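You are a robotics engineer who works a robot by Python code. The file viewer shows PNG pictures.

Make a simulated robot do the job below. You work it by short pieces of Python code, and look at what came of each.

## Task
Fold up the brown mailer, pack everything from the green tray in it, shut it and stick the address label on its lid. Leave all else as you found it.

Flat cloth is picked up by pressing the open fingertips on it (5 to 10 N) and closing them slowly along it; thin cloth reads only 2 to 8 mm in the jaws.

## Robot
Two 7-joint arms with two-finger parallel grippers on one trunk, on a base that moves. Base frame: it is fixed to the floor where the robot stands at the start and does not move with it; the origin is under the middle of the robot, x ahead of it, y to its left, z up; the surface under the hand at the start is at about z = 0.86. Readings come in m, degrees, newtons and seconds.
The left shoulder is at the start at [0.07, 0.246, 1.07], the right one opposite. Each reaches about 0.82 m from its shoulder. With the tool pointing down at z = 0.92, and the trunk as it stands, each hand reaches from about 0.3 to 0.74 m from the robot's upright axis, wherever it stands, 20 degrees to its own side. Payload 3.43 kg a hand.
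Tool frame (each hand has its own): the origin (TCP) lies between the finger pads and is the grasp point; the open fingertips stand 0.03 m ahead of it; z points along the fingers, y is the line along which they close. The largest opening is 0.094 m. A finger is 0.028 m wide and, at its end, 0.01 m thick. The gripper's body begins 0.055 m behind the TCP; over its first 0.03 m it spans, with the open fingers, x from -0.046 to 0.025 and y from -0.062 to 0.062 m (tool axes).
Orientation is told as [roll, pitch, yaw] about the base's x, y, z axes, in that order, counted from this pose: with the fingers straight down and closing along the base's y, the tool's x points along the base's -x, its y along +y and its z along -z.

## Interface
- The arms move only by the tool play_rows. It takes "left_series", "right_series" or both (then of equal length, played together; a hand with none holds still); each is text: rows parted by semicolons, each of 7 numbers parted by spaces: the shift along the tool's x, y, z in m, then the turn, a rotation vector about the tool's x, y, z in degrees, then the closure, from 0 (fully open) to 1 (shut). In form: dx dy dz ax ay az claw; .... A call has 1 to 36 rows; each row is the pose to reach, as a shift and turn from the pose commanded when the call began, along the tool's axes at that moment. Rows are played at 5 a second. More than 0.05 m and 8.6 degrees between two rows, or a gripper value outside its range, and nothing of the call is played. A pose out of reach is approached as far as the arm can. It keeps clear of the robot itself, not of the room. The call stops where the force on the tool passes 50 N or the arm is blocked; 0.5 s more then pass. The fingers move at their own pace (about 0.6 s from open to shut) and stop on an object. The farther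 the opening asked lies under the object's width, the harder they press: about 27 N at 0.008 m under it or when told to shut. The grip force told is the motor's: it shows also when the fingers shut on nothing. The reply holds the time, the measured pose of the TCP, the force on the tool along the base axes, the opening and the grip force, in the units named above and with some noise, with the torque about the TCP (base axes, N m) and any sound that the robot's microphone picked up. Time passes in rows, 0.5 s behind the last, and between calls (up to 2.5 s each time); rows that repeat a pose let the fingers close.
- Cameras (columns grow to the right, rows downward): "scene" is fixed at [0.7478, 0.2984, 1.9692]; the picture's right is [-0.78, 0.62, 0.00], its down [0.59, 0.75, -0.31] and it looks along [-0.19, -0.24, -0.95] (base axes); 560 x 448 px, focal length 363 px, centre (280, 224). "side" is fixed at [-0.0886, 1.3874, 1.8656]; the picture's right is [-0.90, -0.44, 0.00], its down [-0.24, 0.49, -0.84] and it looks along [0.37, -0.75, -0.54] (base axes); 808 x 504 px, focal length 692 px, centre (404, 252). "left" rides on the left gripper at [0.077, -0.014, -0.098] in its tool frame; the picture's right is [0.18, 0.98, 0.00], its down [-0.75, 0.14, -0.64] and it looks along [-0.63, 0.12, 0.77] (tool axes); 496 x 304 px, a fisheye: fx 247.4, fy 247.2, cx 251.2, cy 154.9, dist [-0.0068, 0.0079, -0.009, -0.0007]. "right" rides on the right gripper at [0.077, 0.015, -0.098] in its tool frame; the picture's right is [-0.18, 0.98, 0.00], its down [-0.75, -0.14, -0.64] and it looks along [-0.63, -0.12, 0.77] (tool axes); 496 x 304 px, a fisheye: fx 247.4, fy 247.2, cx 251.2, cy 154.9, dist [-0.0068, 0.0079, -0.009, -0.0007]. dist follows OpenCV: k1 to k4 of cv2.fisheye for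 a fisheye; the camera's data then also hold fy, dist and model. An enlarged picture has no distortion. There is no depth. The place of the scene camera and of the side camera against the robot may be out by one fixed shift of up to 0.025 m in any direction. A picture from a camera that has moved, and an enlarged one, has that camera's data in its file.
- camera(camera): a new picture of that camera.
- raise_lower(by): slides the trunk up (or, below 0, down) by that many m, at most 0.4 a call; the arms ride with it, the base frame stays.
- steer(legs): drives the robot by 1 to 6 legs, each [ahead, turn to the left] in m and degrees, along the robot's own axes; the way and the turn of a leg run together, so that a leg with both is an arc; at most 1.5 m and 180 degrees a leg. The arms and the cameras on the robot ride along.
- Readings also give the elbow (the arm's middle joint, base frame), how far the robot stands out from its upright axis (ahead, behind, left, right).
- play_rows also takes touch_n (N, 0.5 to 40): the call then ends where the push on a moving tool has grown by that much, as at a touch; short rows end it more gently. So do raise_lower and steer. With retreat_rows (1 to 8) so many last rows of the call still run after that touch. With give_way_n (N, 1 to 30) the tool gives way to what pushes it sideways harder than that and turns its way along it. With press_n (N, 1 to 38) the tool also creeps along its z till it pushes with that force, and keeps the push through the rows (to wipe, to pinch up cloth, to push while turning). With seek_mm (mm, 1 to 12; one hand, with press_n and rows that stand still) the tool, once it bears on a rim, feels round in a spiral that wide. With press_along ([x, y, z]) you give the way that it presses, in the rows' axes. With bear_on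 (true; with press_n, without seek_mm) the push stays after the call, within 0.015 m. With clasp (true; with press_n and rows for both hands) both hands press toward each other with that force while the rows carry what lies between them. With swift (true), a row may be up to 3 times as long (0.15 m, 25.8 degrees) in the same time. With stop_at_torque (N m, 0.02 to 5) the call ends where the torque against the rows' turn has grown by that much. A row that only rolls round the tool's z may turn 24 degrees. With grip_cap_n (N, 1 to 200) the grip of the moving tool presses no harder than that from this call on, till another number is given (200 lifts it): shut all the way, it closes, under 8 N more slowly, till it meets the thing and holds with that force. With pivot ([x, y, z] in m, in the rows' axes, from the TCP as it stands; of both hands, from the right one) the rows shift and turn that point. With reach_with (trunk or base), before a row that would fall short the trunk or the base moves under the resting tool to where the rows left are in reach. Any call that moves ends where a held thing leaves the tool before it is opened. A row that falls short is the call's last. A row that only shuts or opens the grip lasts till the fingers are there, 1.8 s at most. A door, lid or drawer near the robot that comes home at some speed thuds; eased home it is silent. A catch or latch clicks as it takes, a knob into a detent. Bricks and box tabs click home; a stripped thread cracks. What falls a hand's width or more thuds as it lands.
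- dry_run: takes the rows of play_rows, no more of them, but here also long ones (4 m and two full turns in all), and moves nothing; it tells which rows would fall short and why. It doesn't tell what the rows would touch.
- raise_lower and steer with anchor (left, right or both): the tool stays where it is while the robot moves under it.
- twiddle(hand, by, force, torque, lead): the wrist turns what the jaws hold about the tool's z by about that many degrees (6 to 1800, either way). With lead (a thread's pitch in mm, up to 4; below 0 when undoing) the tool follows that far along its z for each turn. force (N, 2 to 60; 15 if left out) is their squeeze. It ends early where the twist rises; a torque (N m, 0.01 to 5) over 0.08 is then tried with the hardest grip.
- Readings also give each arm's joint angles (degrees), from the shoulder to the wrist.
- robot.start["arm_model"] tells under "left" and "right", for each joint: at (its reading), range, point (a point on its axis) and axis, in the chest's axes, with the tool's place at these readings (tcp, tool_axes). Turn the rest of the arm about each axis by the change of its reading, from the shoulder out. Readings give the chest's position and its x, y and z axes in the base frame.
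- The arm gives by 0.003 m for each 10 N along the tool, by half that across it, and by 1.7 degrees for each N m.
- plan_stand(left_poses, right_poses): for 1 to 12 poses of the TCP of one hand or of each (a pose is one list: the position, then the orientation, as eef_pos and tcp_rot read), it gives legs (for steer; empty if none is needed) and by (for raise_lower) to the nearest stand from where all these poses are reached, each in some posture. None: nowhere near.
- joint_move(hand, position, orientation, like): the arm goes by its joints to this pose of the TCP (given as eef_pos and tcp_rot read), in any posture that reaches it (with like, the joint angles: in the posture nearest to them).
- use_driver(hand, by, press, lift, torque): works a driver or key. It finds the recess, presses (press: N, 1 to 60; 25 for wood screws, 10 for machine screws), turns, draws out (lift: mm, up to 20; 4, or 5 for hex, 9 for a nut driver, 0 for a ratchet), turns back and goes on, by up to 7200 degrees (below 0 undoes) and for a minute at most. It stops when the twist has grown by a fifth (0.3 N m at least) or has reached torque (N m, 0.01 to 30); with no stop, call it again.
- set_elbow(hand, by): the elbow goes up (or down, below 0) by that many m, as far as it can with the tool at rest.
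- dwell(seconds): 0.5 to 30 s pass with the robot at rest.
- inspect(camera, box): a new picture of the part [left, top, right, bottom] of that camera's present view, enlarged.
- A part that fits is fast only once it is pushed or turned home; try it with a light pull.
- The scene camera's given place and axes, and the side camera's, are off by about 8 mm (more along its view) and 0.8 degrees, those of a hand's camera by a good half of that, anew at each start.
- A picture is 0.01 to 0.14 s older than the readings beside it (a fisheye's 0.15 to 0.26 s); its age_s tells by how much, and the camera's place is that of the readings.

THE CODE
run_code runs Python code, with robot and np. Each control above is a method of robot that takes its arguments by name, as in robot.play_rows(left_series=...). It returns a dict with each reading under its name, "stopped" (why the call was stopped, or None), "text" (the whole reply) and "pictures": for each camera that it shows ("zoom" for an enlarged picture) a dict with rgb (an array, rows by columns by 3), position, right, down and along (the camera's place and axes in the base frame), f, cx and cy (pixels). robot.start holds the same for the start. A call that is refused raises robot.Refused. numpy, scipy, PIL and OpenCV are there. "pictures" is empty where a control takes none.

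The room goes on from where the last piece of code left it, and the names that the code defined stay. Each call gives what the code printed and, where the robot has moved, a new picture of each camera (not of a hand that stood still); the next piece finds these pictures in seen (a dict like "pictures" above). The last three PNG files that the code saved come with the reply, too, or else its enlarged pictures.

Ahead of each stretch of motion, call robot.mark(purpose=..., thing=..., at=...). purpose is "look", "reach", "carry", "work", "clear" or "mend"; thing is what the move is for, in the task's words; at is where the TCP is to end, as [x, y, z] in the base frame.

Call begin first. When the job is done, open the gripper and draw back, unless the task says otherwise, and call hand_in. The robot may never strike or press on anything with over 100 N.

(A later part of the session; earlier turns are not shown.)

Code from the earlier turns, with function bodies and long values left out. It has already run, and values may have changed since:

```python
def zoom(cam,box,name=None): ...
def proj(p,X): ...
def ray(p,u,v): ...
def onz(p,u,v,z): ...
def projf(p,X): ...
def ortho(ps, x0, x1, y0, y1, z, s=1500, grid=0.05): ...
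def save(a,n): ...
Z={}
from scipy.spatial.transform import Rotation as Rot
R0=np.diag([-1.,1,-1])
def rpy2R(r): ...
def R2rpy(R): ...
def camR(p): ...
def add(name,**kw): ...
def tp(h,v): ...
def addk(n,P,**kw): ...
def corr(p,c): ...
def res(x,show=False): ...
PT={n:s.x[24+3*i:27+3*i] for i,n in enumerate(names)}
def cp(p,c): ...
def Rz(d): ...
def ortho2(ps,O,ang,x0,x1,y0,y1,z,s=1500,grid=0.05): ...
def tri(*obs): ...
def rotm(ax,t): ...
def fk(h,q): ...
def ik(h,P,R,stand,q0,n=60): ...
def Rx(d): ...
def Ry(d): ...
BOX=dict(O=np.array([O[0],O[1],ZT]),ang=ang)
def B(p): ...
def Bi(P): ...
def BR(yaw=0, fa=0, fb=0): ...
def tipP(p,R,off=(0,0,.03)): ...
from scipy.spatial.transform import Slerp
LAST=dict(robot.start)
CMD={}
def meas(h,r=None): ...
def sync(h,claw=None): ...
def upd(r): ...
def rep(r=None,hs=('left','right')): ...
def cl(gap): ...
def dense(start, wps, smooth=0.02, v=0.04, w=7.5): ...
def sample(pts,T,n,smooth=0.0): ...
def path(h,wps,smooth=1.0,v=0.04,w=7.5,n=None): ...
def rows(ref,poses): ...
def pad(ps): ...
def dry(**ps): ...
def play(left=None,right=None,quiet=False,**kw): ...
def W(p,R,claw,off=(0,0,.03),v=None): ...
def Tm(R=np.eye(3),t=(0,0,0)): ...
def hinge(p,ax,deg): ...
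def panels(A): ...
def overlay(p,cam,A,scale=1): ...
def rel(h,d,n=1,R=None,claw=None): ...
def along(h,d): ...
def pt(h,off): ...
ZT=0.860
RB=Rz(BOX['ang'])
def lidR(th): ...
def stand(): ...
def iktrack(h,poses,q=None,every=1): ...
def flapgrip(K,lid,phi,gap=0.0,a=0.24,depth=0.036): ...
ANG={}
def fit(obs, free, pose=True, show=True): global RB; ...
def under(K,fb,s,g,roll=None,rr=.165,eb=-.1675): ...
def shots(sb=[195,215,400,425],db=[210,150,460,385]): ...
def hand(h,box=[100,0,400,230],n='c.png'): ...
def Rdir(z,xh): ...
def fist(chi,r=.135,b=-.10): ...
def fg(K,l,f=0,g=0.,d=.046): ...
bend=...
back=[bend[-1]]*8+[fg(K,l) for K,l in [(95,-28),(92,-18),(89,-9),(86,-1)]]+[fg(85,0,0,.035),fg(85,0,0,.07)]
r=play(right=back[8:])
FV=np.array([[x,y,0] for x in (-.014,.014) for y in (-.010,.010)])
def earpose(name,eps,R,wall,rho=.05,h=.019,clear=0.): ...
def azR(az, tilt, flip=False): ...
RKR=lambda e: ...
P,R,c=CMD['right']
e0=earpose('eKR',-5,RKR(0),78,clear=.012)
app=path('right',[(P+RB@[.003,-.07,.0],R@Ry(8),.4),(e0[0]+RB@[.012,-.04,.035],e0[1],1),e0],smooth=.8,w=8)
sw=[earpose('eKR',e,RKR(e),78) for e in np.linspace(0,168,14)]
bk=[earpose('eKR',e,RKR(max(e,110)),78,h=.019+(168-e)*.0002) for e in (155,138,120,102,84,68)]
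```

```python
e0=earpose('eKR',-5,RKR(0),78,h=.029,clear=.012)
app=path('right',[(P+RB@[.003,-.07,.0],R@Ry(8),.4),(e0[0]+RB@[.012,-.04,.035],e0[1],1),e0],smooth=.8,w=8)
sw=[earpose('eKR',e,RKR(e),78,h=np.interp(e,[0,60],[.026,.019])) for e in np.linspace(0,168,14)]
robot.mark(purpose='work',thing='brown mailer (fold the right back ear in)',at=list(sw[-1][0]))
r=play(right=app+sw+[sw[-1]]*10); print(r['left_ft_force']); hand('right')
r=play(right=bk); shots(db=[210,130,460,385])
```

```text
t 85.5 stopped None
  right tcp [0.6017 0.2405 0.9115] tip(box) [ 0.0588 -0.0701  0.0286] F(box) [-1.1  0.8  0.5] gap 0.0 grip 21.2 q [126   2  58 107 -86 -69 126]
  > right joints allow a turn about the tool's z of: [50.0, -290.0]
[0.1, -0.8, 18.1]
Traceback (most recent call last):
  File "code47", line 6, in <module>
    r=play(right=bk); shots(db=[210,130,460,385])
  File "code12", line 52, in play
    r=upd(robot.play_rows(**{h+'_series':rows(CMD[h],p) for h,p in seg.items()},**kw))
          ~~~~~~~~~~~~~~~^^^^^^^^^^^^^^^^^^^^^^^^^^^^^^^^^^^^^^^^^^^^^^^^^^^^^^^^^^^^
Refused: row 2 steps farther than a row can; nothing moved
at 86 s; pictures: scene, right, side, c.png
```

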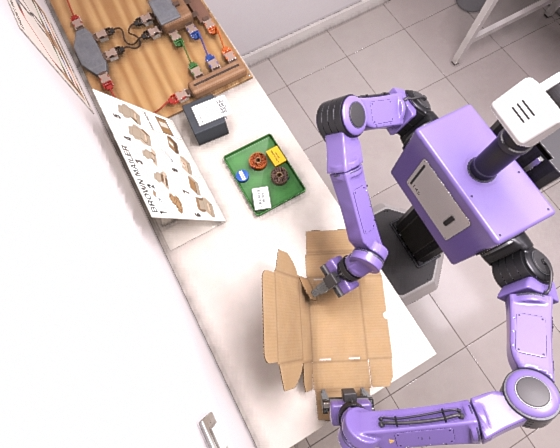

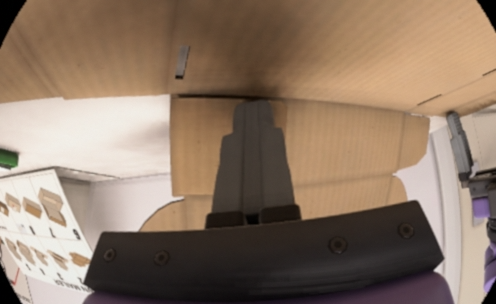

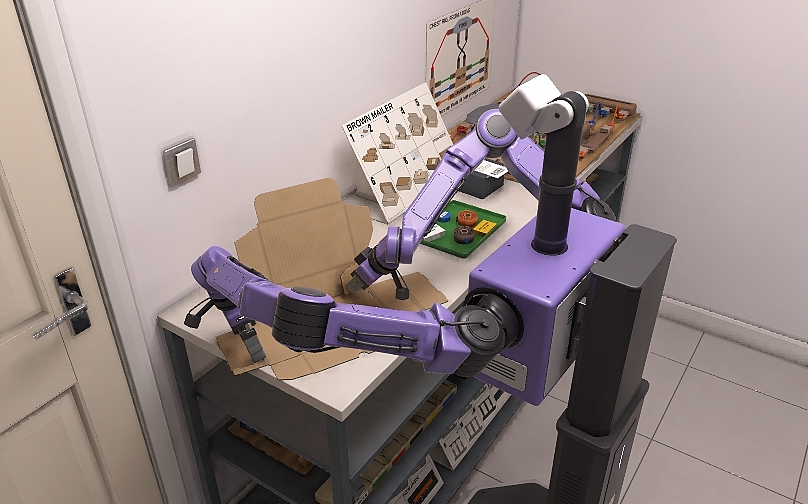

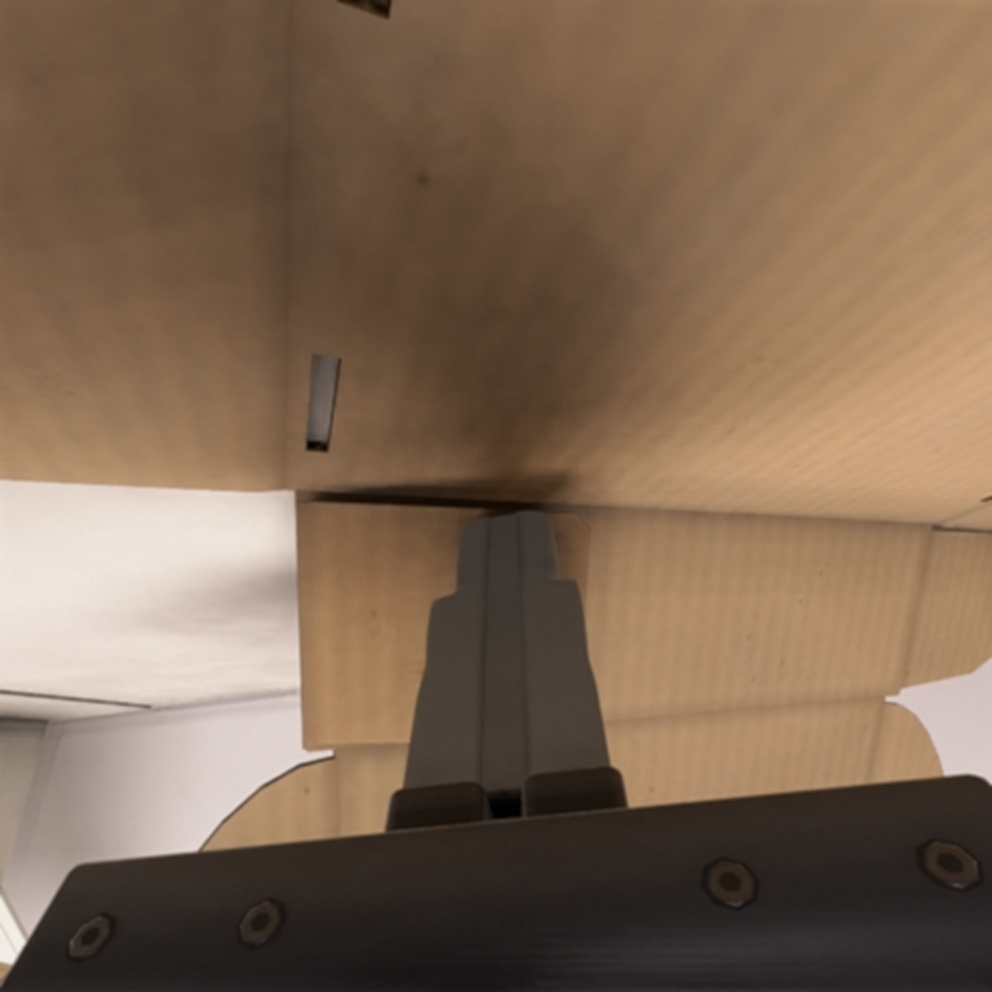

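```python
def subdiv(h,ps):
    out=[];a=CMD[h]
    for b in ps:
        n=int(np.ceil(max(np.linalg.norm(b[0]-a[0])/.048,np.degrees(Rot.from_matrix(a[1].T@b[1]).magnitude())/8.4,1e-6)))
        sl=Slerp([0,1],Rot.from_matrix([a[1],b[1]]))
        out+=[(a[0]+(b[0]-a[0])*k/n,sl(k/n).as_matrix(),a[2]+(b[2]-a[2])*k/n) for k in range(1,n+1)];a=b
    return out
_play=play
def play(left=None,right=None,**kw):
    return _play(left=subdiv('left',left) if left else None,right=subdiv('right',right) if right else None,**kw)
bk=[earpose('eKR',e,RKR(168-8*1.55*(i+1)),76,h=.019+(168-e)*.0002) for i,e in enumerate((155,138,120,102,84,68))]
robot.mark(purpose='clear',thing='brown mailer (right back ear)',at=list(bk[-1][0]))
r=play(right=bk); shots(db=[210,130,460,385]); hand('right')
```

```text
t 87.3 stopped None
  right tcp [0.5487 0.1644 0.9332] tip(box) [ 0.0478 -0.1512  0.052 ] F(box) [-0.4  0.2  0.1] gap 0.0 grip 20.9 q [ 131   40   49  130 -106  -30   64]
  > right joints allow a turn about the tool's z of: [110.0, -300.0]
at 87 s; pictures: scene, right, side, a.png, b.png, c.png
```

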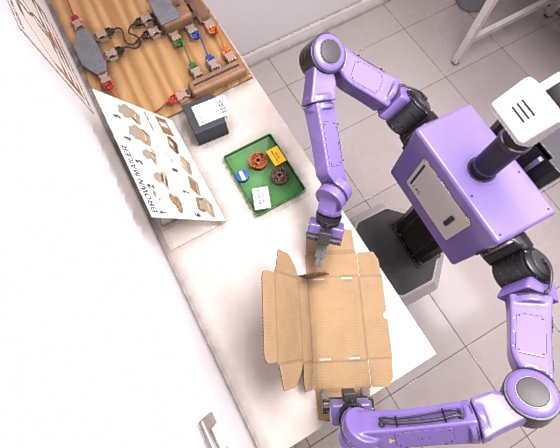

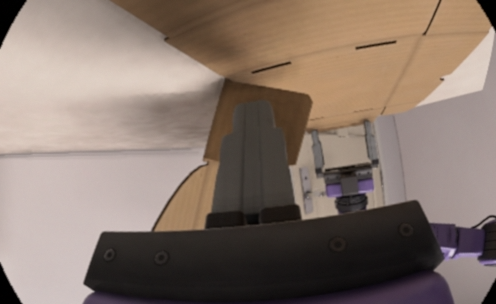

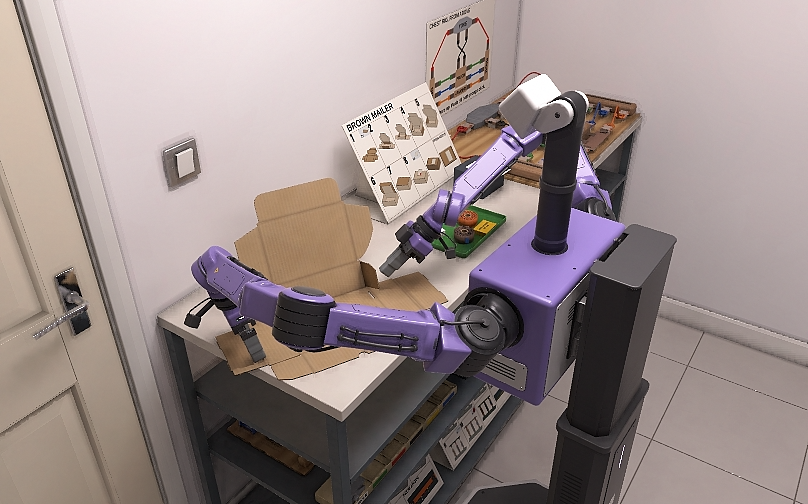

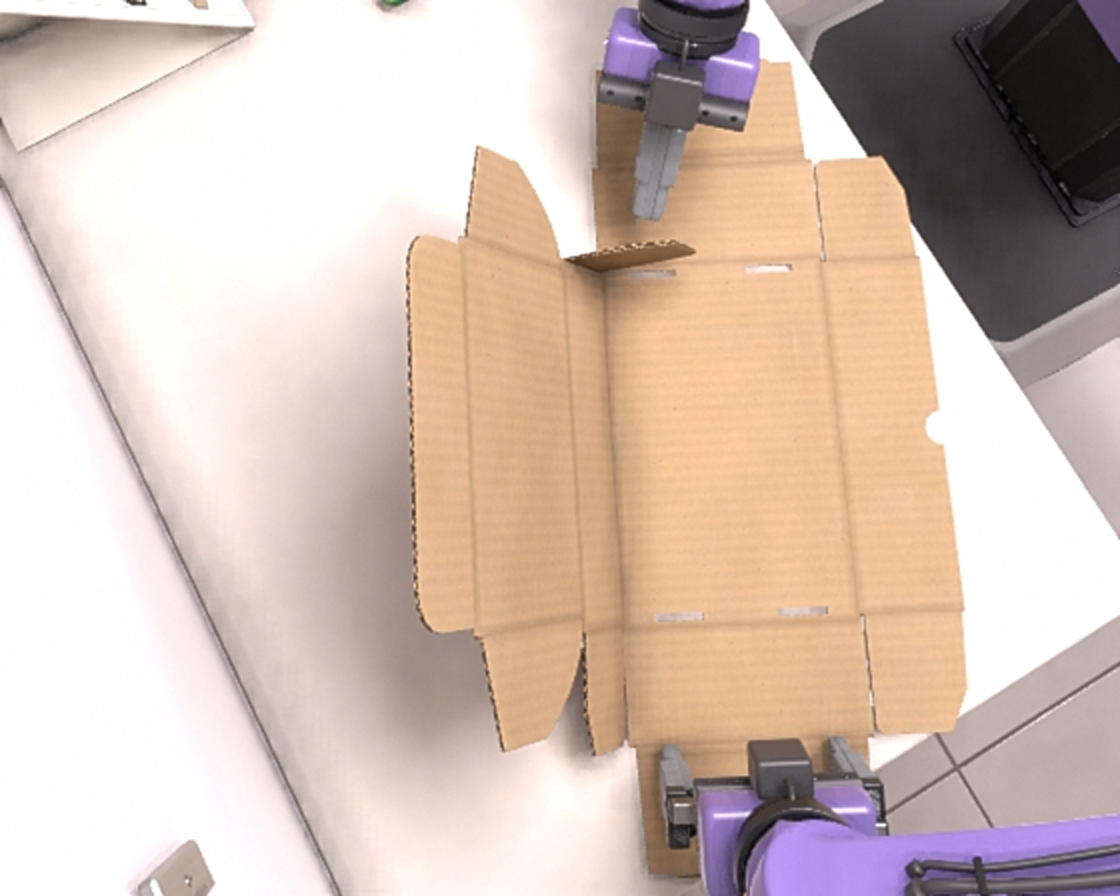

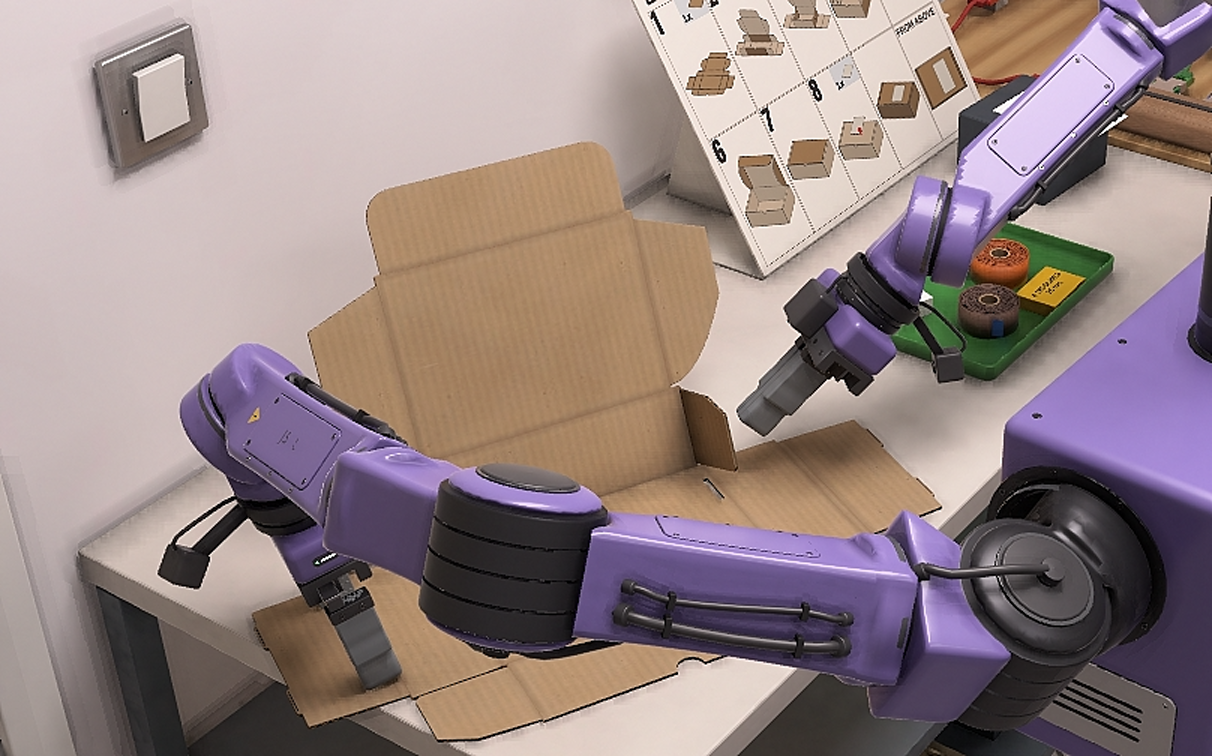

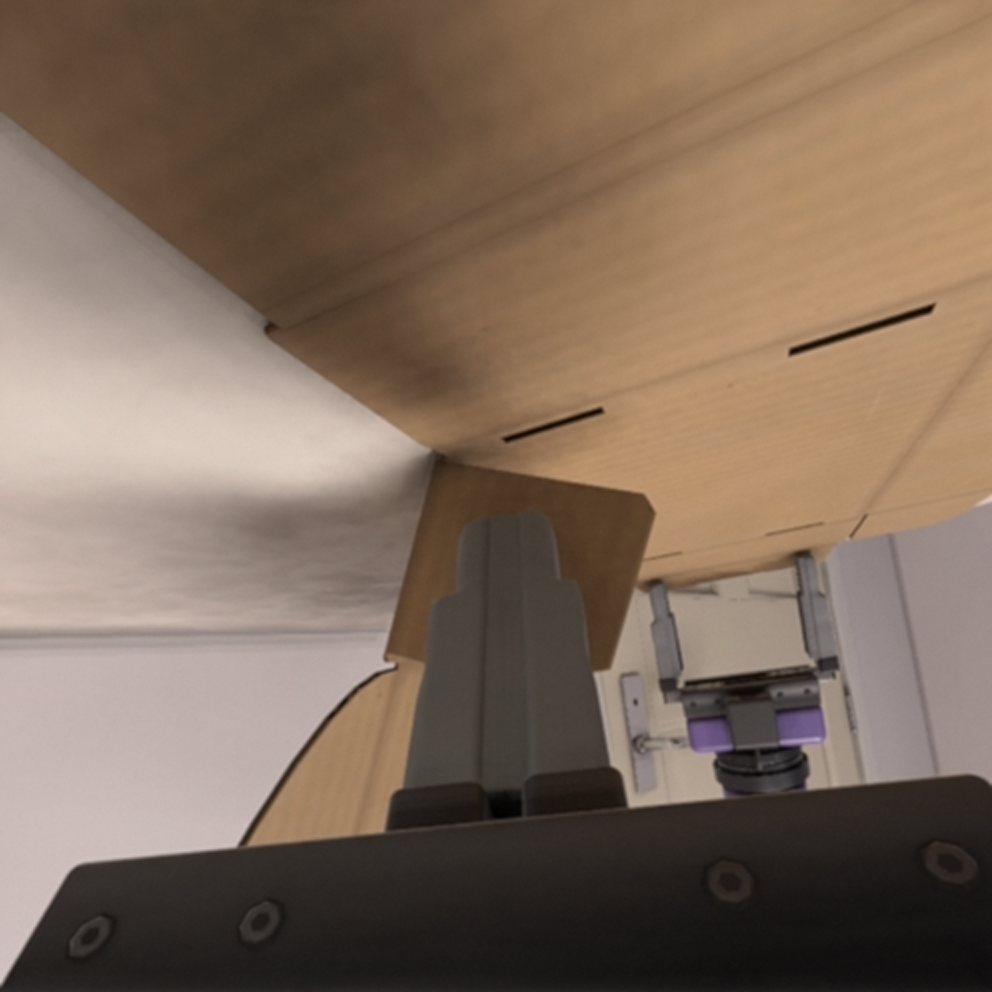

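```python
ANG.update(K=66,lid=0,eKR=85)
fit([(Z['a'],'scene',2,[('IR',-.071,-.262,791,63),('IL',.071,.262,647,873),('eFL',-.128,.188,955,731),('eFR',-.128,-.188,883,157),('base',-.078,.117,863,616),('base',-.078,-.117,823,261),('F',-.146,.116,964,611),('base',.078,.117,624,626),
 ('lid',.296,.108,474,635),('lid',.296,-.108,459,238),('dL',.269,.168,504,750),('dR',.269,-.168,477,147),('eKL',.128,.188,594,754),('eKR',.080,-.188,694,251),('K',.146,.115,584,634),('K',.146,-.115,564,260)]),
 (Z['b'],'side',1.5,[('IL',.071,.262,252,613),('IL',-.071,.262,309,724),('IR',.071,-.262,854,421),('lid',.296,.108,375,278),('lid',.296,-.108,630,210),('dL',.269,.168,307,333),('dR',.269,-.168,706,227),('eFL',-.128,.188,444,740),('eKR',.080,-.188,736,470),('K',.146,-.115,680,387)]),
 (Z['r'],'right',2,[('eKR',.080,-.188,651,503),('eKR',.128,-.188,610,668),('K',.146,-.115,388,657)])],['K','lid','dR','dL','eKL','eKR'])
Osave=BOX['O'].copy(); BOX['O']=B((-.055,0,0))
def wallpose(th,R,b,rho,sa=-1,clear=0.):
    M=panels({'F':th})['F'][0]; p=(M@[-.077-rho,b,0,1])[:3]; n=-M[:3,2]
    sup=(-(FV@(RB.T@R).T)@n).max(); return W(p+n*(sup+clear),R,1)
tests={'fw0':W((-.152,-.09,-.014),BR(90,22),1),'fw90':W((-.09,-.09,.05),BR(90,15,8),1),'fw145':W((-.045,-.09,.04),BR(90,10,10),1),
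 'sd0':W((-.06,-.268,-.014),BR(0,0,25),1),'sd45':W((-.02,-.21,.10),BR(0,0,35),1),'sd90':W((0,-.10,.09),BR(0,0,20),1),'sd180':W((0,-.115,.02),BR(0),1),
 'ear0':W((-.10,-.166,.025),azR(68,40),1),'ear90':W((-.03,-.128,.03),azR(100,40),1),'ear168':W((-.06,-.068,.025),azR(135,25),1)}
for dz,back in [(0,0),(.1,0),(0,.08),(.08,.05)]:
    s0=stand(); st_=(s0[0]-back*.98,s0[1]+back*.18,s0[2],s0[3]+dz); print(dz,back); q=np.array(LAST['right_joint angles'])
    for n,x in tests.items():
        q,e=ik('right',x[0],x[1],st_,q); w=fk('right',q)[2][5]; print('  ',n,q.round(0).astype(int),round(e,4),'wrist in chest',w.round(2))
BOX['O']=Osave
```

```text
O [0.6139 0.3289 0.86  ] ang -35.20 {'K': np.float64(65.2), 'lid': np.float64(-0.4), 'dR': np.float64(0.7), 'dL': np.float64(1.9), 'eKL': np.float64(-4.5), 'eKR': np.float64(85.0), 'T': 0}
res mm [2.1 1.7 1.7 0.5 1.  1.6 1.5 1.1 1.6 0.9 1.9 1.8 1.  3.3 2.2 1.1 0.5 1.9 1.9 1.5 0.1 1.1 2.4 5.2 1.7 1.4 2.1 2.1 2.5]
0 0
   fw0 [ 114  -23   79  101  -52 -103   87] 0.0001 wrist in chest [ 0.19  0.18 -0.02]
   fw90 [ 112   -3   86  109  -56 -101   77] 0.0001 wrist in chest [0.25 0.12 0.05]
   fw145 [105   6  86 110 -61 -98  68] 0.0001 wrist in chest [0.31 0.09 0.04]
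   sd0 [105  45  72 144 -79 -69 143] 0.0456 wrist in chest [ 0.28 -0.11 -0.02]
   sd45 [114  54  85 144 -68 -65 137] 0.0041 wrist in chest [ 0.28 -0.13  0.07]
   sd90 [115  21  82 113 -55 -76 137] 0.0001 wrist in chest [0.36 0.01 0.08]
   sd180 [113   8  74 101 -43 -89 137] 0.0 wrist in chest [0.39 0.06 0.03]
   ear0 [ 116   14   75  144 -100  -79  122] 0.0173 wrist in chest [ 0.18 -0.02 -0.02]
   ear90 [111  36  69 133 -91 -42  41] 0.0001 wrist in chest [ 0.32 -0.07 -0.01]
   ear168 [106  13  78 105 -48 -65  -8] 0.0 wrist in chest [0.39 0.04 0.01]
0.1 0
   fw0 [  86  -23   72   96  -71 -113   94] 0.0001 wrist in chest [ 0.19  0.18 -0.12]
   fw90 [  88   -4   83  109  -75 -109   83] 0.0 wrist in chest [ 0.25  0.12 -0.05]
   fw145 [  83    6   85  109  -80 -104   71] 0.0001 wrist in chest [ 0.31  0.09 -0.06]
   sd0 [  65   53   79  144 -114  -75  143] 0.0179 wrist in chest [ 0.25 -0.13 -0.13]
   sd45 [ 78  53  93 144 -94 -72 139] 0.0105 wrist in chest [ 0.29 -0.12 -0.03]
   sd90 [ 87  22  90 115 -78 -86 144] 0.0 wrist in chest [ 0.36  0.01 -0.02]
   sd180 [ 87  10  81  99 -65 -97 145] 0.0 wrist in chest [ 0.39  0.06 -0.07]
   ear0 [  85   18   65  142 -128  -92  121] 0.0 wrist in chest [ 0.17 -0.04 -0.12]
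   ear90 [ 107   28   54  129 -124  -30   58] 0.0001 wrist in chest [ 0.32 -0.07 -0.11]
   ear168 [108   6  60 103 -51 -43 -20] 0.0001 wrist in chest [ 0.39  0.04 -0.09]
0 0.08
   fw0 [127 -23  68  93 -47 -84  65] 0.0 wrist in chest [ 0.27  0.18 -0.02]
   fw90 [126  -4  72  99 -51 -80  53] 0.0001 wrist in chest [0.33 0.12 0.05]
   fw145 [120   3  71  96 -53 -77  45] 0.0002 wrist in chest [0.39 0.09 0.04]
   sd0 [138  37  42 141 -81 -36 128] 0.0 wrist in chest [ 0.31 -0.14 -0.03]
   sd45 [141  42  54 131 -56 -41 110] 0.0 wrist in chest [ 0.36 -0.13  0.07]
   sd90 [130  12  61  97 -36 -60 109] 0.0001 wrist in chest [0.44 0.01 0.08]
   sd180 [124  -2  56  84 -26 -78 112] 0.0001 wrist in chest [0.47 0.06 0.03]
   ear0 [ 139   13   56  139 -113  -44  116] 0.0 wrist in chest [ 0.25 -0.04 -0.02]
   ear90 [ 149    1   31  118 -124   19   67] 0.0001 wrist in chest [ 0.4  -0.07 -0.01]
   ear168 [ 145  -23   29   88 -162   57   69] 0.0001 wrist in chest [0.47 0.04 0.01]
0.08 0.05
   fw0 [101 -23  69  93 -66 -97  81] 0.0001 wrist in chest [ 0.24  0.18 -0.1 ]
   fw90 [103  -3  76 103 -70 -92  69] 0.0001 wrist in chest [ 0.3   0.12 -0.03]
   fw145 [ 98   5  77 102 -73 -87  58] 0.0002 wrist in chest [ 0.36  0.09 -0.04]
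   sd0 [  91   52   65  142 -107  -63  141] 0.0001 wrist in chest [ 0.28 -0.14 -0.11]
   sd45 [102  52  77 138 -87 -58 131] 0.0001 wrist in chest [ 0.33 -0.13 -0.01]
   sd90 [104  20  77 105 -67 -71 130] 0.0001 wrist in chest [0.41 0.01 0.  ]
   sd180 [102   6  70  90 -53 -85 130] 0.0 wrist in chest [ 0.44  0.06 -0.05]
   ear0 [ 104   18   61  139 -125  -73  119] 0.0001 wrist in chest [ 0.22 -0.04 -0.1 ]
   ear90 [ 123   17   43  122 -120   -9   57] 0.0 wrist in chest [ 0.37 -0.07 -0.09]
   ear168 [ 137  -23   31   94 -159   41   71] 0.0002 wrist in chest [ 0.44  0.04 -0.07]
at 87 s; pictures: none, as the robot has not moved
```

```python
robot.mark(purpose='clear',thing='brown mailer (left side flap)',at=list(CMD['left'][0]+[0,0,.04]))
P,R,c=CMD['left']; r=play(left=[(P+[0,0,.02],R,0),(P+[0,0,.045],R,0)],quiet=True)
robot.mark(purpose='reach',thing='brown mailer (front wall)',at=list(CMD['right'][0]+[-.079,.014,0]))
r=upd(robot.steer(legs=[[-0.08,0]]))
for h in CMD: sync(h)
rep(r); print(r['robot x, y, heading'])
RLh=BR(0); 
pl=path('left',[W((.002,.055,.04),RLh,0),W((.002,.055,.008),RLh,0,v=.02)],w=8)
RF0=BR(0,22); o2=(0,.052,.03)
P,R,c=CMD['right']
pr=path('right',[W((-.10,-.19,.08),azR(45,30),.5),W((-.235,-.098,.03),RF0,0,o2)],w=8)
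iktrack('left',pl,every=4); iktrack('right',pr,every=4); d=dry(left=pl,right=pr)
```

```text
t 90.0 stopped None
  left tcp [0.6548 0.5141 0.9317] tip(box) [-0.0735  0.1684  0.0424] F(box) [-0.1 -0.2 -0.2] gap 0.0939 grip 0.0 q [122  46  47  74 -22 -97 -69]
  right tcp [0.4729 0.1823 0.9308] tip(box) [-0.0254 -0.1807  0.0494] F(box) [-0.5  0.2 -1.2] gap 0.0 grip 21.0 q [ 131   40   49  130 -106  -30   64]
[0.0363, 0.2922, -10.4]
0 [123  44  45  75 -22 -95 -61] err 0.0000 elbow [-0.39  0.14  0.31] wrist [-0.07  0.2   0.26]
4 [128  36  39  80 -23 -84 -29] err 0.0000 elbow [-0.37  0.12  0.34] wrist [-0.05  0.15  0.26]
8 [131  24  32  80 -19 -78   4] err 0.0000 elbow [-0.34  0.07  0.37] wrist [-0.02  0.09  0.26]
12 [128  15  28  78 -16 -73  22] err 0.0000 elbow [-0.3   0.05  0.37] wrist [0.   0.06 0.23]
0 [ 134   36   51  132 -101  -39   77] err 0.0001 elbow [-0.05 -0.62  0.37] wrist [-0.09 -0.32  0.22]
4 [147  13  62 129 -66 -58 111] err 0.0001 elbow [-0.12 -0.52  0.45] wrist [-0.2  -0.25  0.27]
8 [152 -14  69 114 -38 -66 142] err 0.0000 elbow [-0.2  -0.42  0.45] wrist [-0.3  -0.17  0.24]
9 [153 -19  70 109 -31 -69 148] err 0.0000 elbow [-0.22 -0.4   0.44] wrist [-0.32 -0.15  0.23]
dry n 13 every row is in reach
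at 90 s; pictures: scene, right, left, side
```

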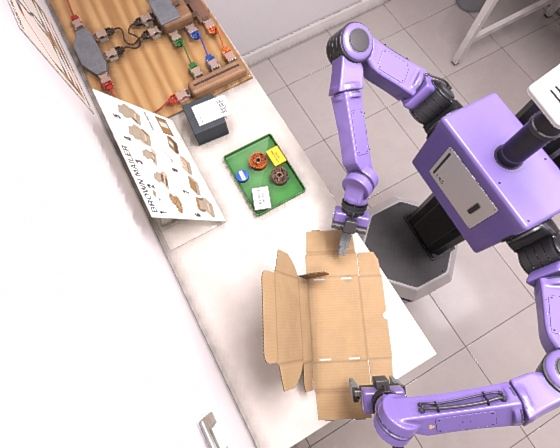

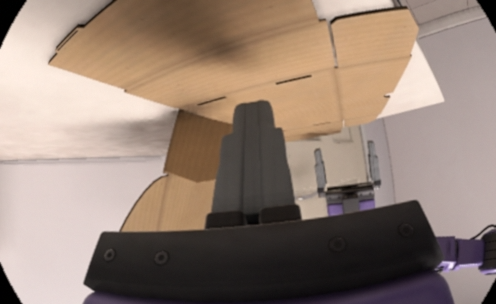

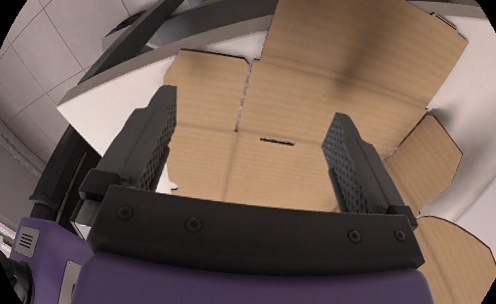

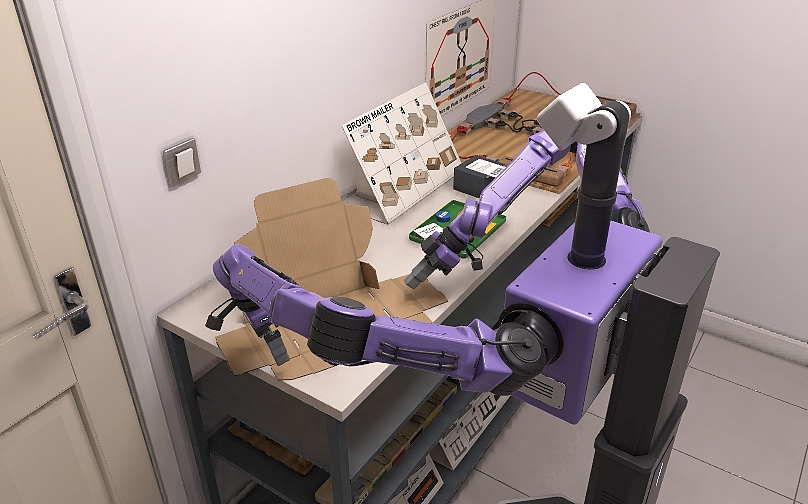

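```python
robot.mark(purpose='reach',thing='brown mailer (base, front wall)',at=list(pl[-1][0]))
r=play(left=pl,right=pr)
robot.mark(purpose='work',thing='brown mailer (slide it to the table edge)',at=list(pl[-1][0]+RB@[-.055,0,-.005]))
P,R,c=CMD['left']
ps=[(P+RB@[a,0,-.005],R,0) for a in (0,0,0,-.006,-.018,-.032,-.046,-.055,-.056)]
r=play(left=ps,press_n=14,press_along=along('left',(0,0,-1)),bear_on=True)
shots(sb=[230,215,435,425],db=[200,160,460,400]); hand('right',[60,0,440,230])
```

```text
t 94.3 stopped None
  left tcp [0.6469 0.3719 0.8963] tip(box) [0.0022 0.0543 0.0063] F(box) [ 1.   0.2 -0.5] gap 0.0939 grip 0.1 q [128  16  28  78 -16 -72  21]
  right tcp [0.3234 0.3462 0.9198] tip(box) [-0.236  -0.1533  0.032 ] F(box) [ 0.2  0.4 -0.2] gap 0.0938 grip 0.1 q [138 -14  76 110 -41 -84 162]
  > left joints allow a turn about the tool's z of: [220.0, -180.0]
  > right joints allow a turn about the tool's z of: [0.0, -360.0]
t 96.5 stopped None
  left tcp [0.6046 0.4014 0.893 ] tip(box) [-0.0491  0.0539  0.003 ] F(box) [ 5.6 -0.5 12.2] gap 0.0937 grip 0.2 q [137  20  24  94 -21 -64  21]
  > left joints allow a turn about the tool's z of: [230.0, -190.0]
at 97 s; pictures: scene, right, left, side, a.png, b.png, c.png
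```

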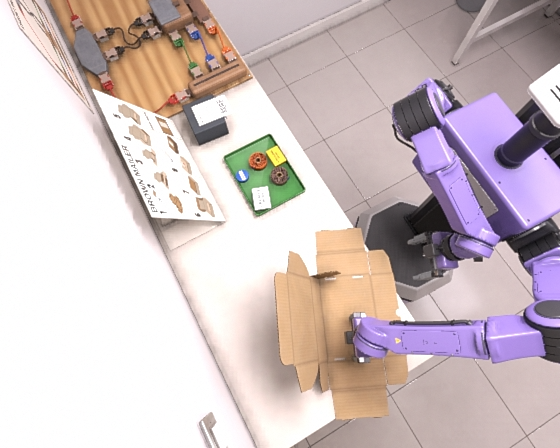

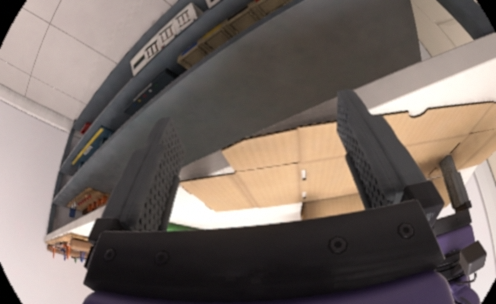

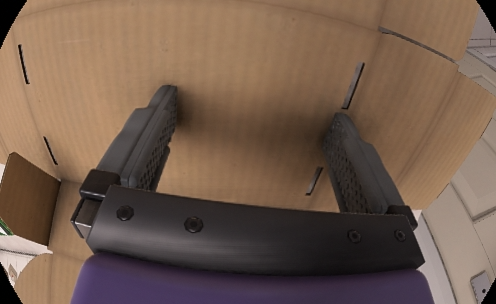

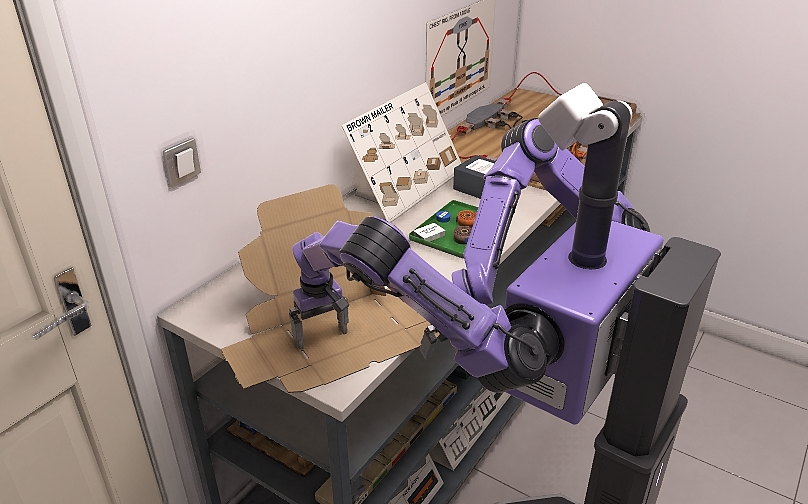

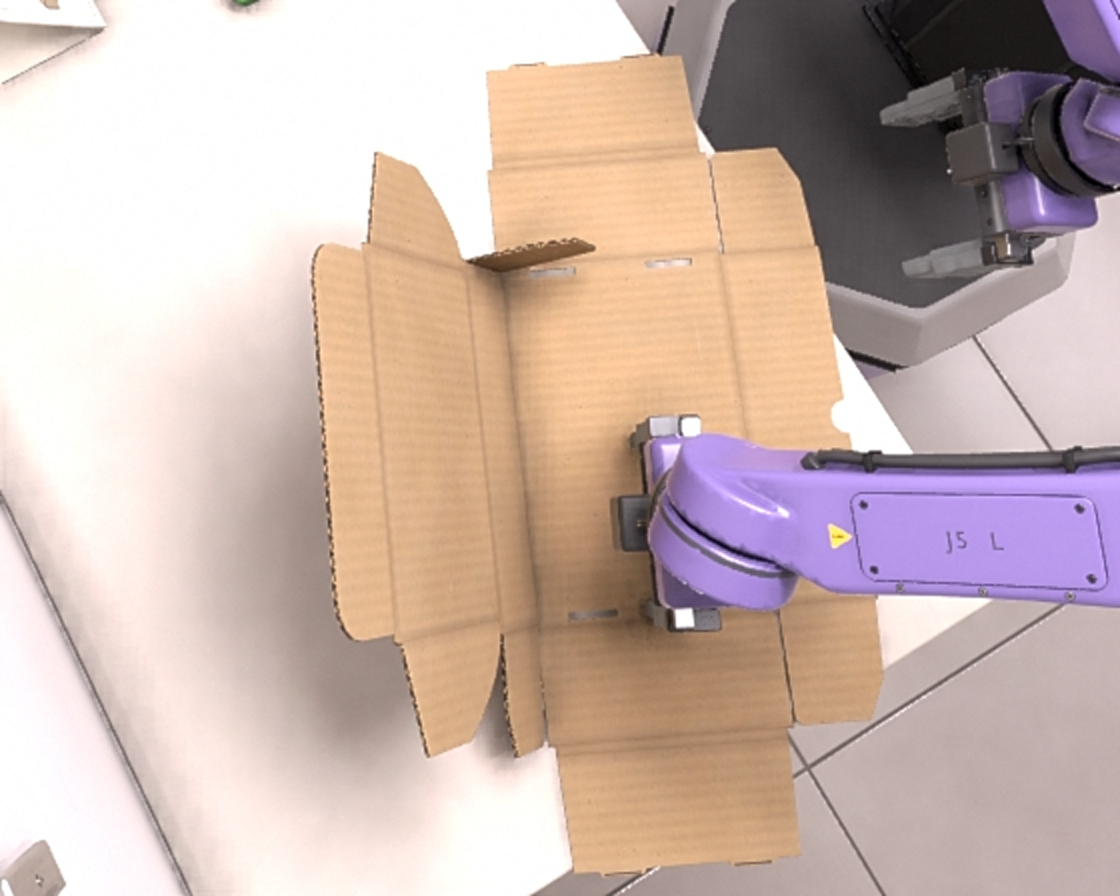

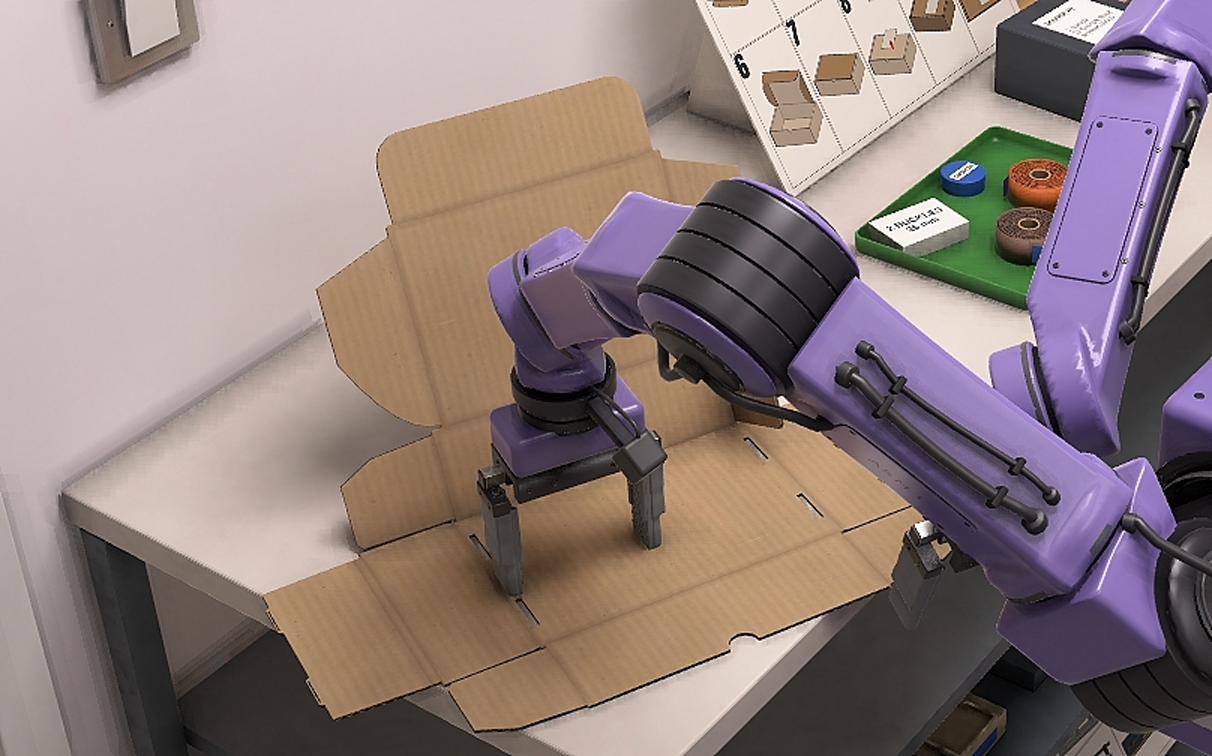

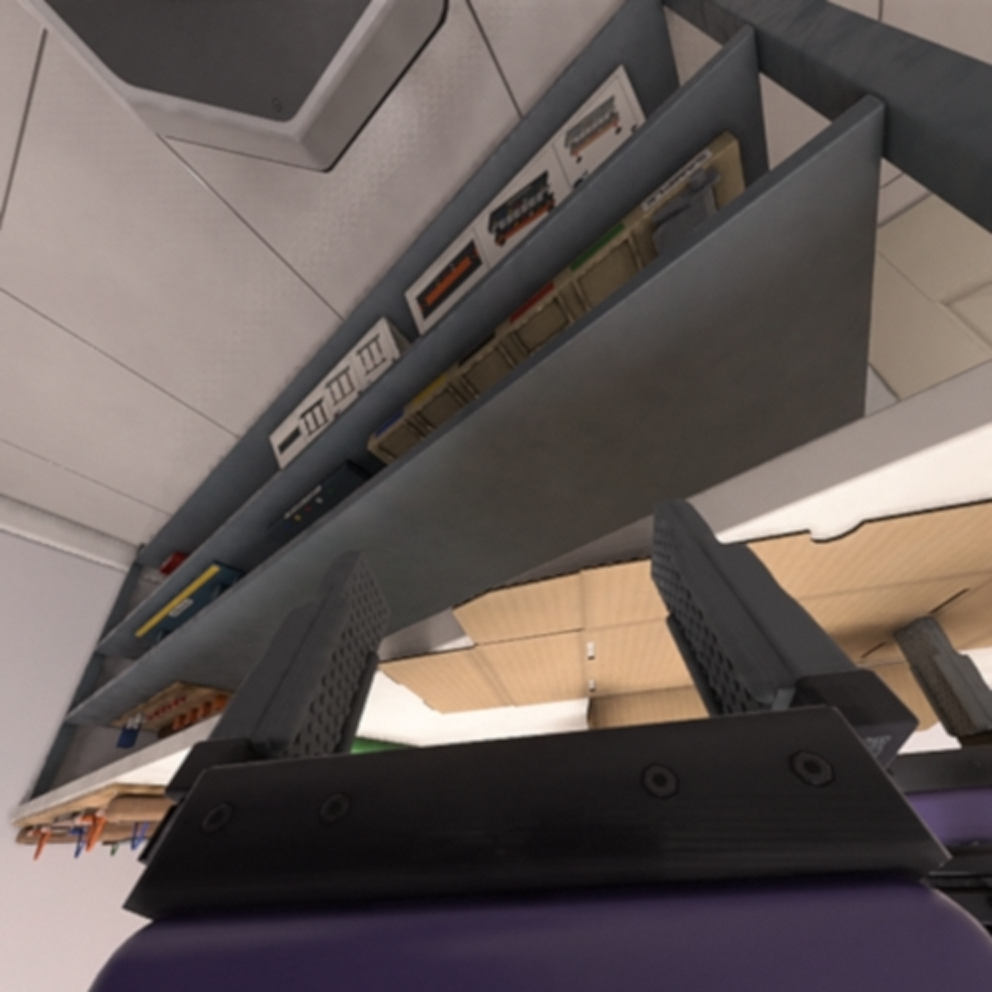

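```python
BOX['O']=B((-.048,0,0))
fit([(Z['a'],'scene',2,[('IR',-.071,-.262,682,56),('IR',.071,-.262,487,72),('IL',.071,.262,574,872),('IL',-.071,.262,801,855),('eFL',-.128,.188,872,719),('eFR',-.128,-.188,777,149),('base',-.078,-.117,722,252),('F',-.146,-.116,819,246),('base',.078,.117,541,626),
 ('lid',.296,.108,394,641),('lid',.296,-.108,362,244),('dL',.269,.168,426,756),('dR',.269,-.168,376,152),('eKL',.128,.188,516,757),('eKR',.080,-.188,594,247),('K',.146,.115,501,636)]),
 (Z['b'],'side',1.5,[('IL',.071,.262,264,594),('IL',-.071,.262,333,717),('lid',.296,.108,386,228),('lid',.296,-.108,659,150),('dL',.269,.168,317,291),('eFL',-.128,.188,478,729),('eKL',.128,.188,342,486),('base',-.078,.117,541,647)])],['K','lid','dR','dL','eKL','eKR'])
q=cp(Z['a'],'scene')
E=[onz(q,(u+.5)/2,(v+.5)/2,ZT) for u,v in [(617,1),(655,54),(838,338),(912,450)]]; print([Bi(e).round(4) for e in E])
EL=[onz(q,(u+.5)/2,(v+.5)/2,ZT) for u,v in [(530,895),(570,872),(885,668),(985,600)]]; print([Bi(e).round(4) for e in EL]); print(Bi(PT['tc']),pt('left',(0,0,.03)))
```

```text
O [0.5824 0.3498 0.86  ] ang -33.30 {'K': np.float64(63.8), 'lid': np.float64(-0.2), 'dR': np.float64(0.8), 'dL': np.float64(0.7), 'eKL': np.float64(-3.8), 'eKR': np.float64(84.3), 'T': 0}
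res mm [1.2 1.9 0.5 0.4 0.7 1.2 0.3 0.3 2.7 1.7 0.5 1.5 1.4 0.3 2.7 2.7 1.4 1.5 0.5 0.7 2.7 3.  1.3 1.4]
[array([-0.0295, -0.3072, -0.    ]), array([-0.0517, -0.2644, -0.    ]), array([-0.1489, -0.0519, -0.    ]), array([-0.1854,  0.0255, -0.    ])]
[array([ 0.1   ,  0.2731, -0.    ]), array([ 0.0736,  0.2621, -0.    ]), array([-0.1429,  0.1589, -0.    ]), array([-0.2151,  0.1227, -0.    ])]
[-0.2295  0.1176 -0.0021] [-0.0095  0.0553  0.003 ]
at 97 s; pictures: none, as the robot has not moved
```

```python
def unload(h):
    P,R=meas(h); F=np.array(LAST[h+'_ft_force']); CMD[h]=(P-F*np.array([.0004,.0004,.0003]),R,CMD[h][2])
def hold(h,n=25):
    r=play(**{h:rel(h,(0,0,-.004),3)},press_n=n,press_along=along(h,(0,0,-1)),bear_on=True); return r
unload('left'); RLh=BR(0)
pl=[W((-.009,.054,.006),RLh,0),W((-.003,.054,.011),RLh,0),W((.005,.054,.010),RLh,0),W((.005,.054,.006),RLh,0)]
bF=-.104; o2=(0,.052,.03); oe=(-.014,.052,.03)   # leading tip edge of the +y finger
def fw(th,tilt,s,pre=.0,fb=0,b=bF):
    t=np.radians(th); R=BR(0,tilt,fb)
    c=np.array([-.077-(.069-pre)*np.cos(t)-.0015*np.sin(t),b,.0015+(.069-pre)*np.sin(t)-.0015*np.cos(t)])
    return W(c+s*(RB.T@R[:,2]),R,0,oe)
x=fw(0,20,.013,-.006)
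pr=path('right',[(x[0]+RB@[-.008,0,.012],x[1],0),x+(.015,)],smooth=.5)
robot.mark(purpose='reach',thing='brown mailer (front wall, from below)',at=list(x[0]))
r=play(left=pl,right=pr); r=hold('left',25); print(pt('right',oe)); hand('right',[200,20,440,230]); save(overlay(Z['r'],'right',ANG,2),'c.png')
```

```text
t 97.7 stopped None
  left tcp [0.6158 0.3935 0.8931] tip(box) [0.0037 0.0549 0.0031] F(box) [ 0.7 -0.6 -0.5] gap 0.0942 grip 0.0 q [134  18  24  89 -18 -67  23]
  right tcp [0.3508 0.3118 0.873 ] tip(box) [-0.1624 -0.1589 -0.0152] F(box) [-0.4  0.  -0.2] gap 0.0938 grip 0.1 q [132 -10  68 114 -52 -76 158]
  > left joints allow a turn about the tool's z of: [230.0, -180.0]
  > right joints allow a turn about the tool's z of: [20.0, -360.0]
t 98.5 stopped None
  left tcp [0.6157 0.3947 0.8922] tip(box) [0.0032 0.0558 0.0022] F(box) [-2.8  2.6 26.8] gap 0.0941 grip 0.0 q [134  18  24  89 -18 -66  22]
  > left joints allow a turn about the tool's z of: [230.0, -190.0]
[-0.1511 -0.1069 -0.0084]
at 98 s; pictures: scene, right, left, side, c.png
```

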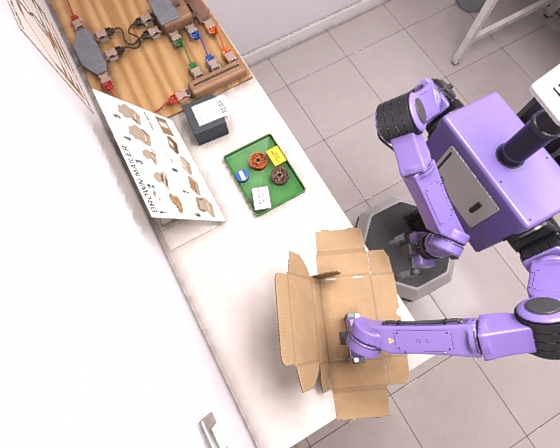

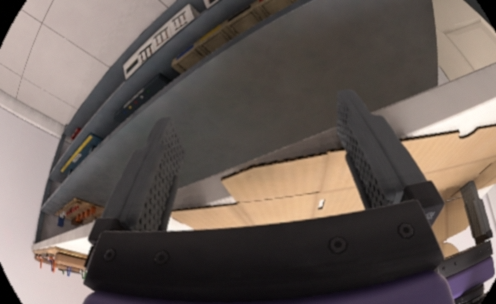

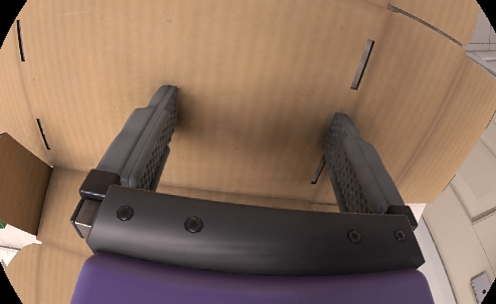

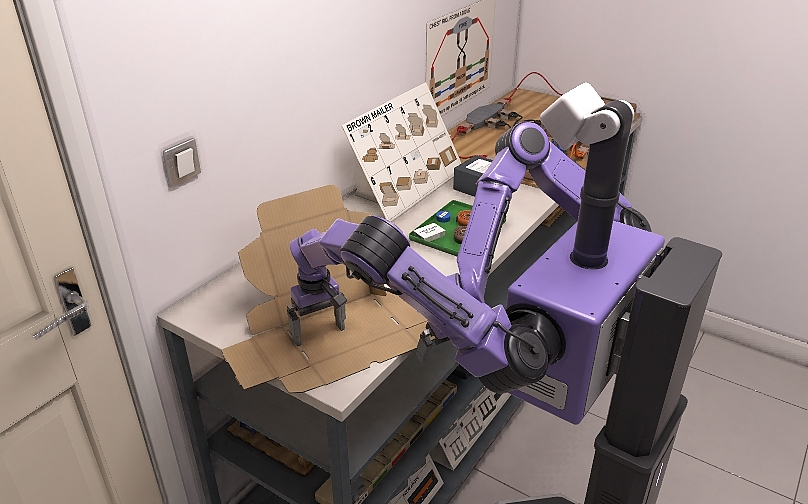

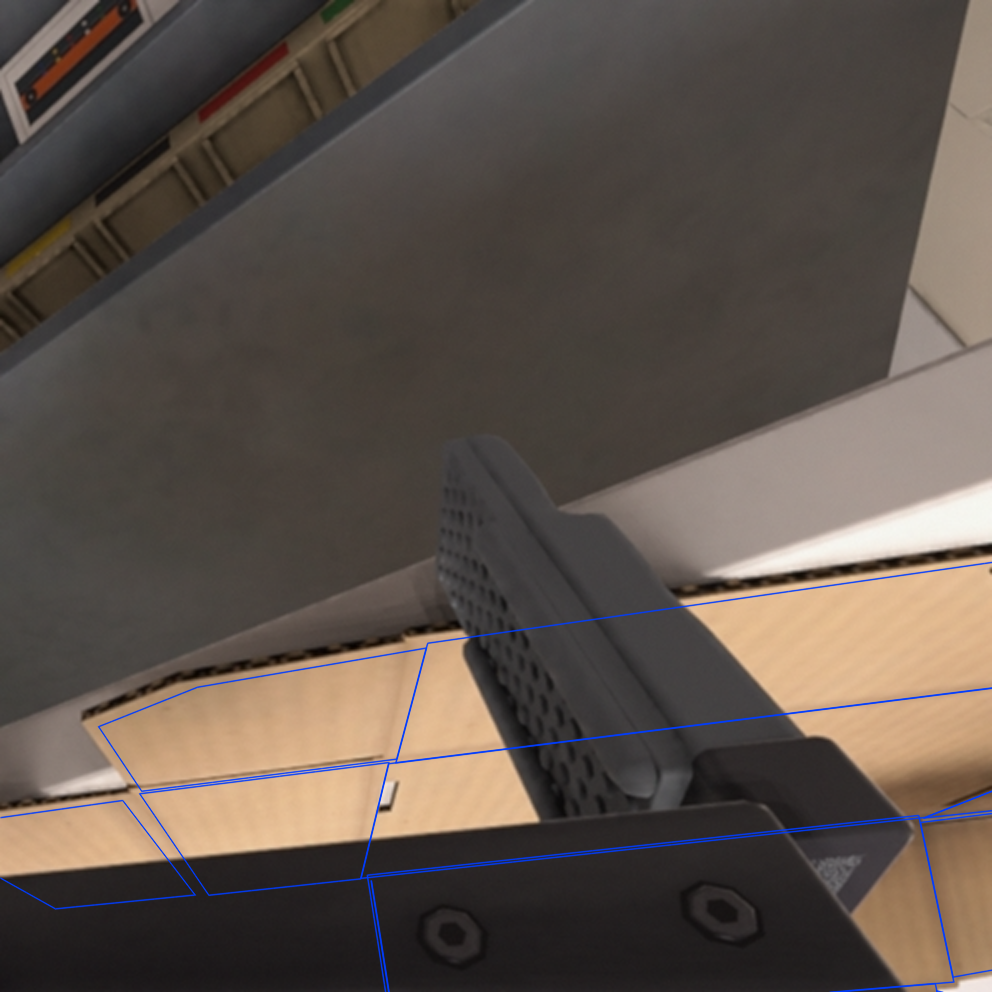

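```python
def fface(th,tilt,rho=.052,b=bF,fb=0):
    t=np.radians(th)
    return W((-.077-rho*np.cos(t)-.0015*np.sin(t),b,.0015+rho*np.sin(t)-.0015*np.cos(t)),BR(0,tilt,fb),0,oe)
up=[fw(0,20,.013,-.002,b=-.102),fw(4,20,.013,0,b=-.102)]+[fw(th,tl,s,b=-.102) for th,tl,s in [(12,20,.013),(22,20,.013),(33,19,.014),(44,18,.015),(55,16,.016),(66,14,.017)]]
up+=[fface(th,tl,b=-.102) for th,tl in [(79,12),(91,10),(103,8),(115,7),(126,6),(136,5),(143,5),(148,5)]]
robot.mark(purpose='work',thing='brown mailer (fold the front wall up)',at=list(up[-1][0]))
iktrack('right',up,every=4); d=dry(right=up)
if 'every row' in d['text']:
    r=play(right=up+[up[-1]]*8); print(pt('right',oe),r['left_ft_force']); shots(sb=[230,215,435,425],db=[200,160,460,400]); hand('left',[0,0,300,200])
```

```text
0 [130 -11  67 112 -53 -76 156] err 0.0000 elbow [-0.1  -0.39  0.38] wrist [-0.23 -0.15  0.19]
4 [132  -6  69 112 -48 -80 152] err 0.0000 elbow [-0.09 -0.41  0.4 ] wrist [-0.22 -0.15  0.23]
8 [129   4  69 108 -43 -84 140] err 0.0000 elbow [-0.06 -0.45  0.39] wrist [-0.15 -0.15  0.26]
12 [123   9  68 102 -41 -85 131] err 0.0000 elbow [-0.03 -0.47  0.36] wrist [-0.08 -0.15  0.26]
15 [120  10  67 100 -43 -84 129] err 0.0000 elbow [-0.02 -0.47  0.35] wrist [-0.07 -0.15  0.25]
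dry n 16 every row is in reach
t 104.0 stopped None
  right tcp [0.454  0.247  0.9199] tip(box) [-0.0483 -0.1564  0.03  ] F(box) [-0.4  0.3  0.2] gap 0.0938 grip 0.0 q [120  10  68 101 -42 -85 129]
  > right joints allow a turn about the tool's z of: [80.0, -350.0]
[-0.0343 -0.1044  0.0314] [0.3, 2.2, 24.6]
at 104 s; pictures: scene, right, side, a.png, b.png, c.png
```

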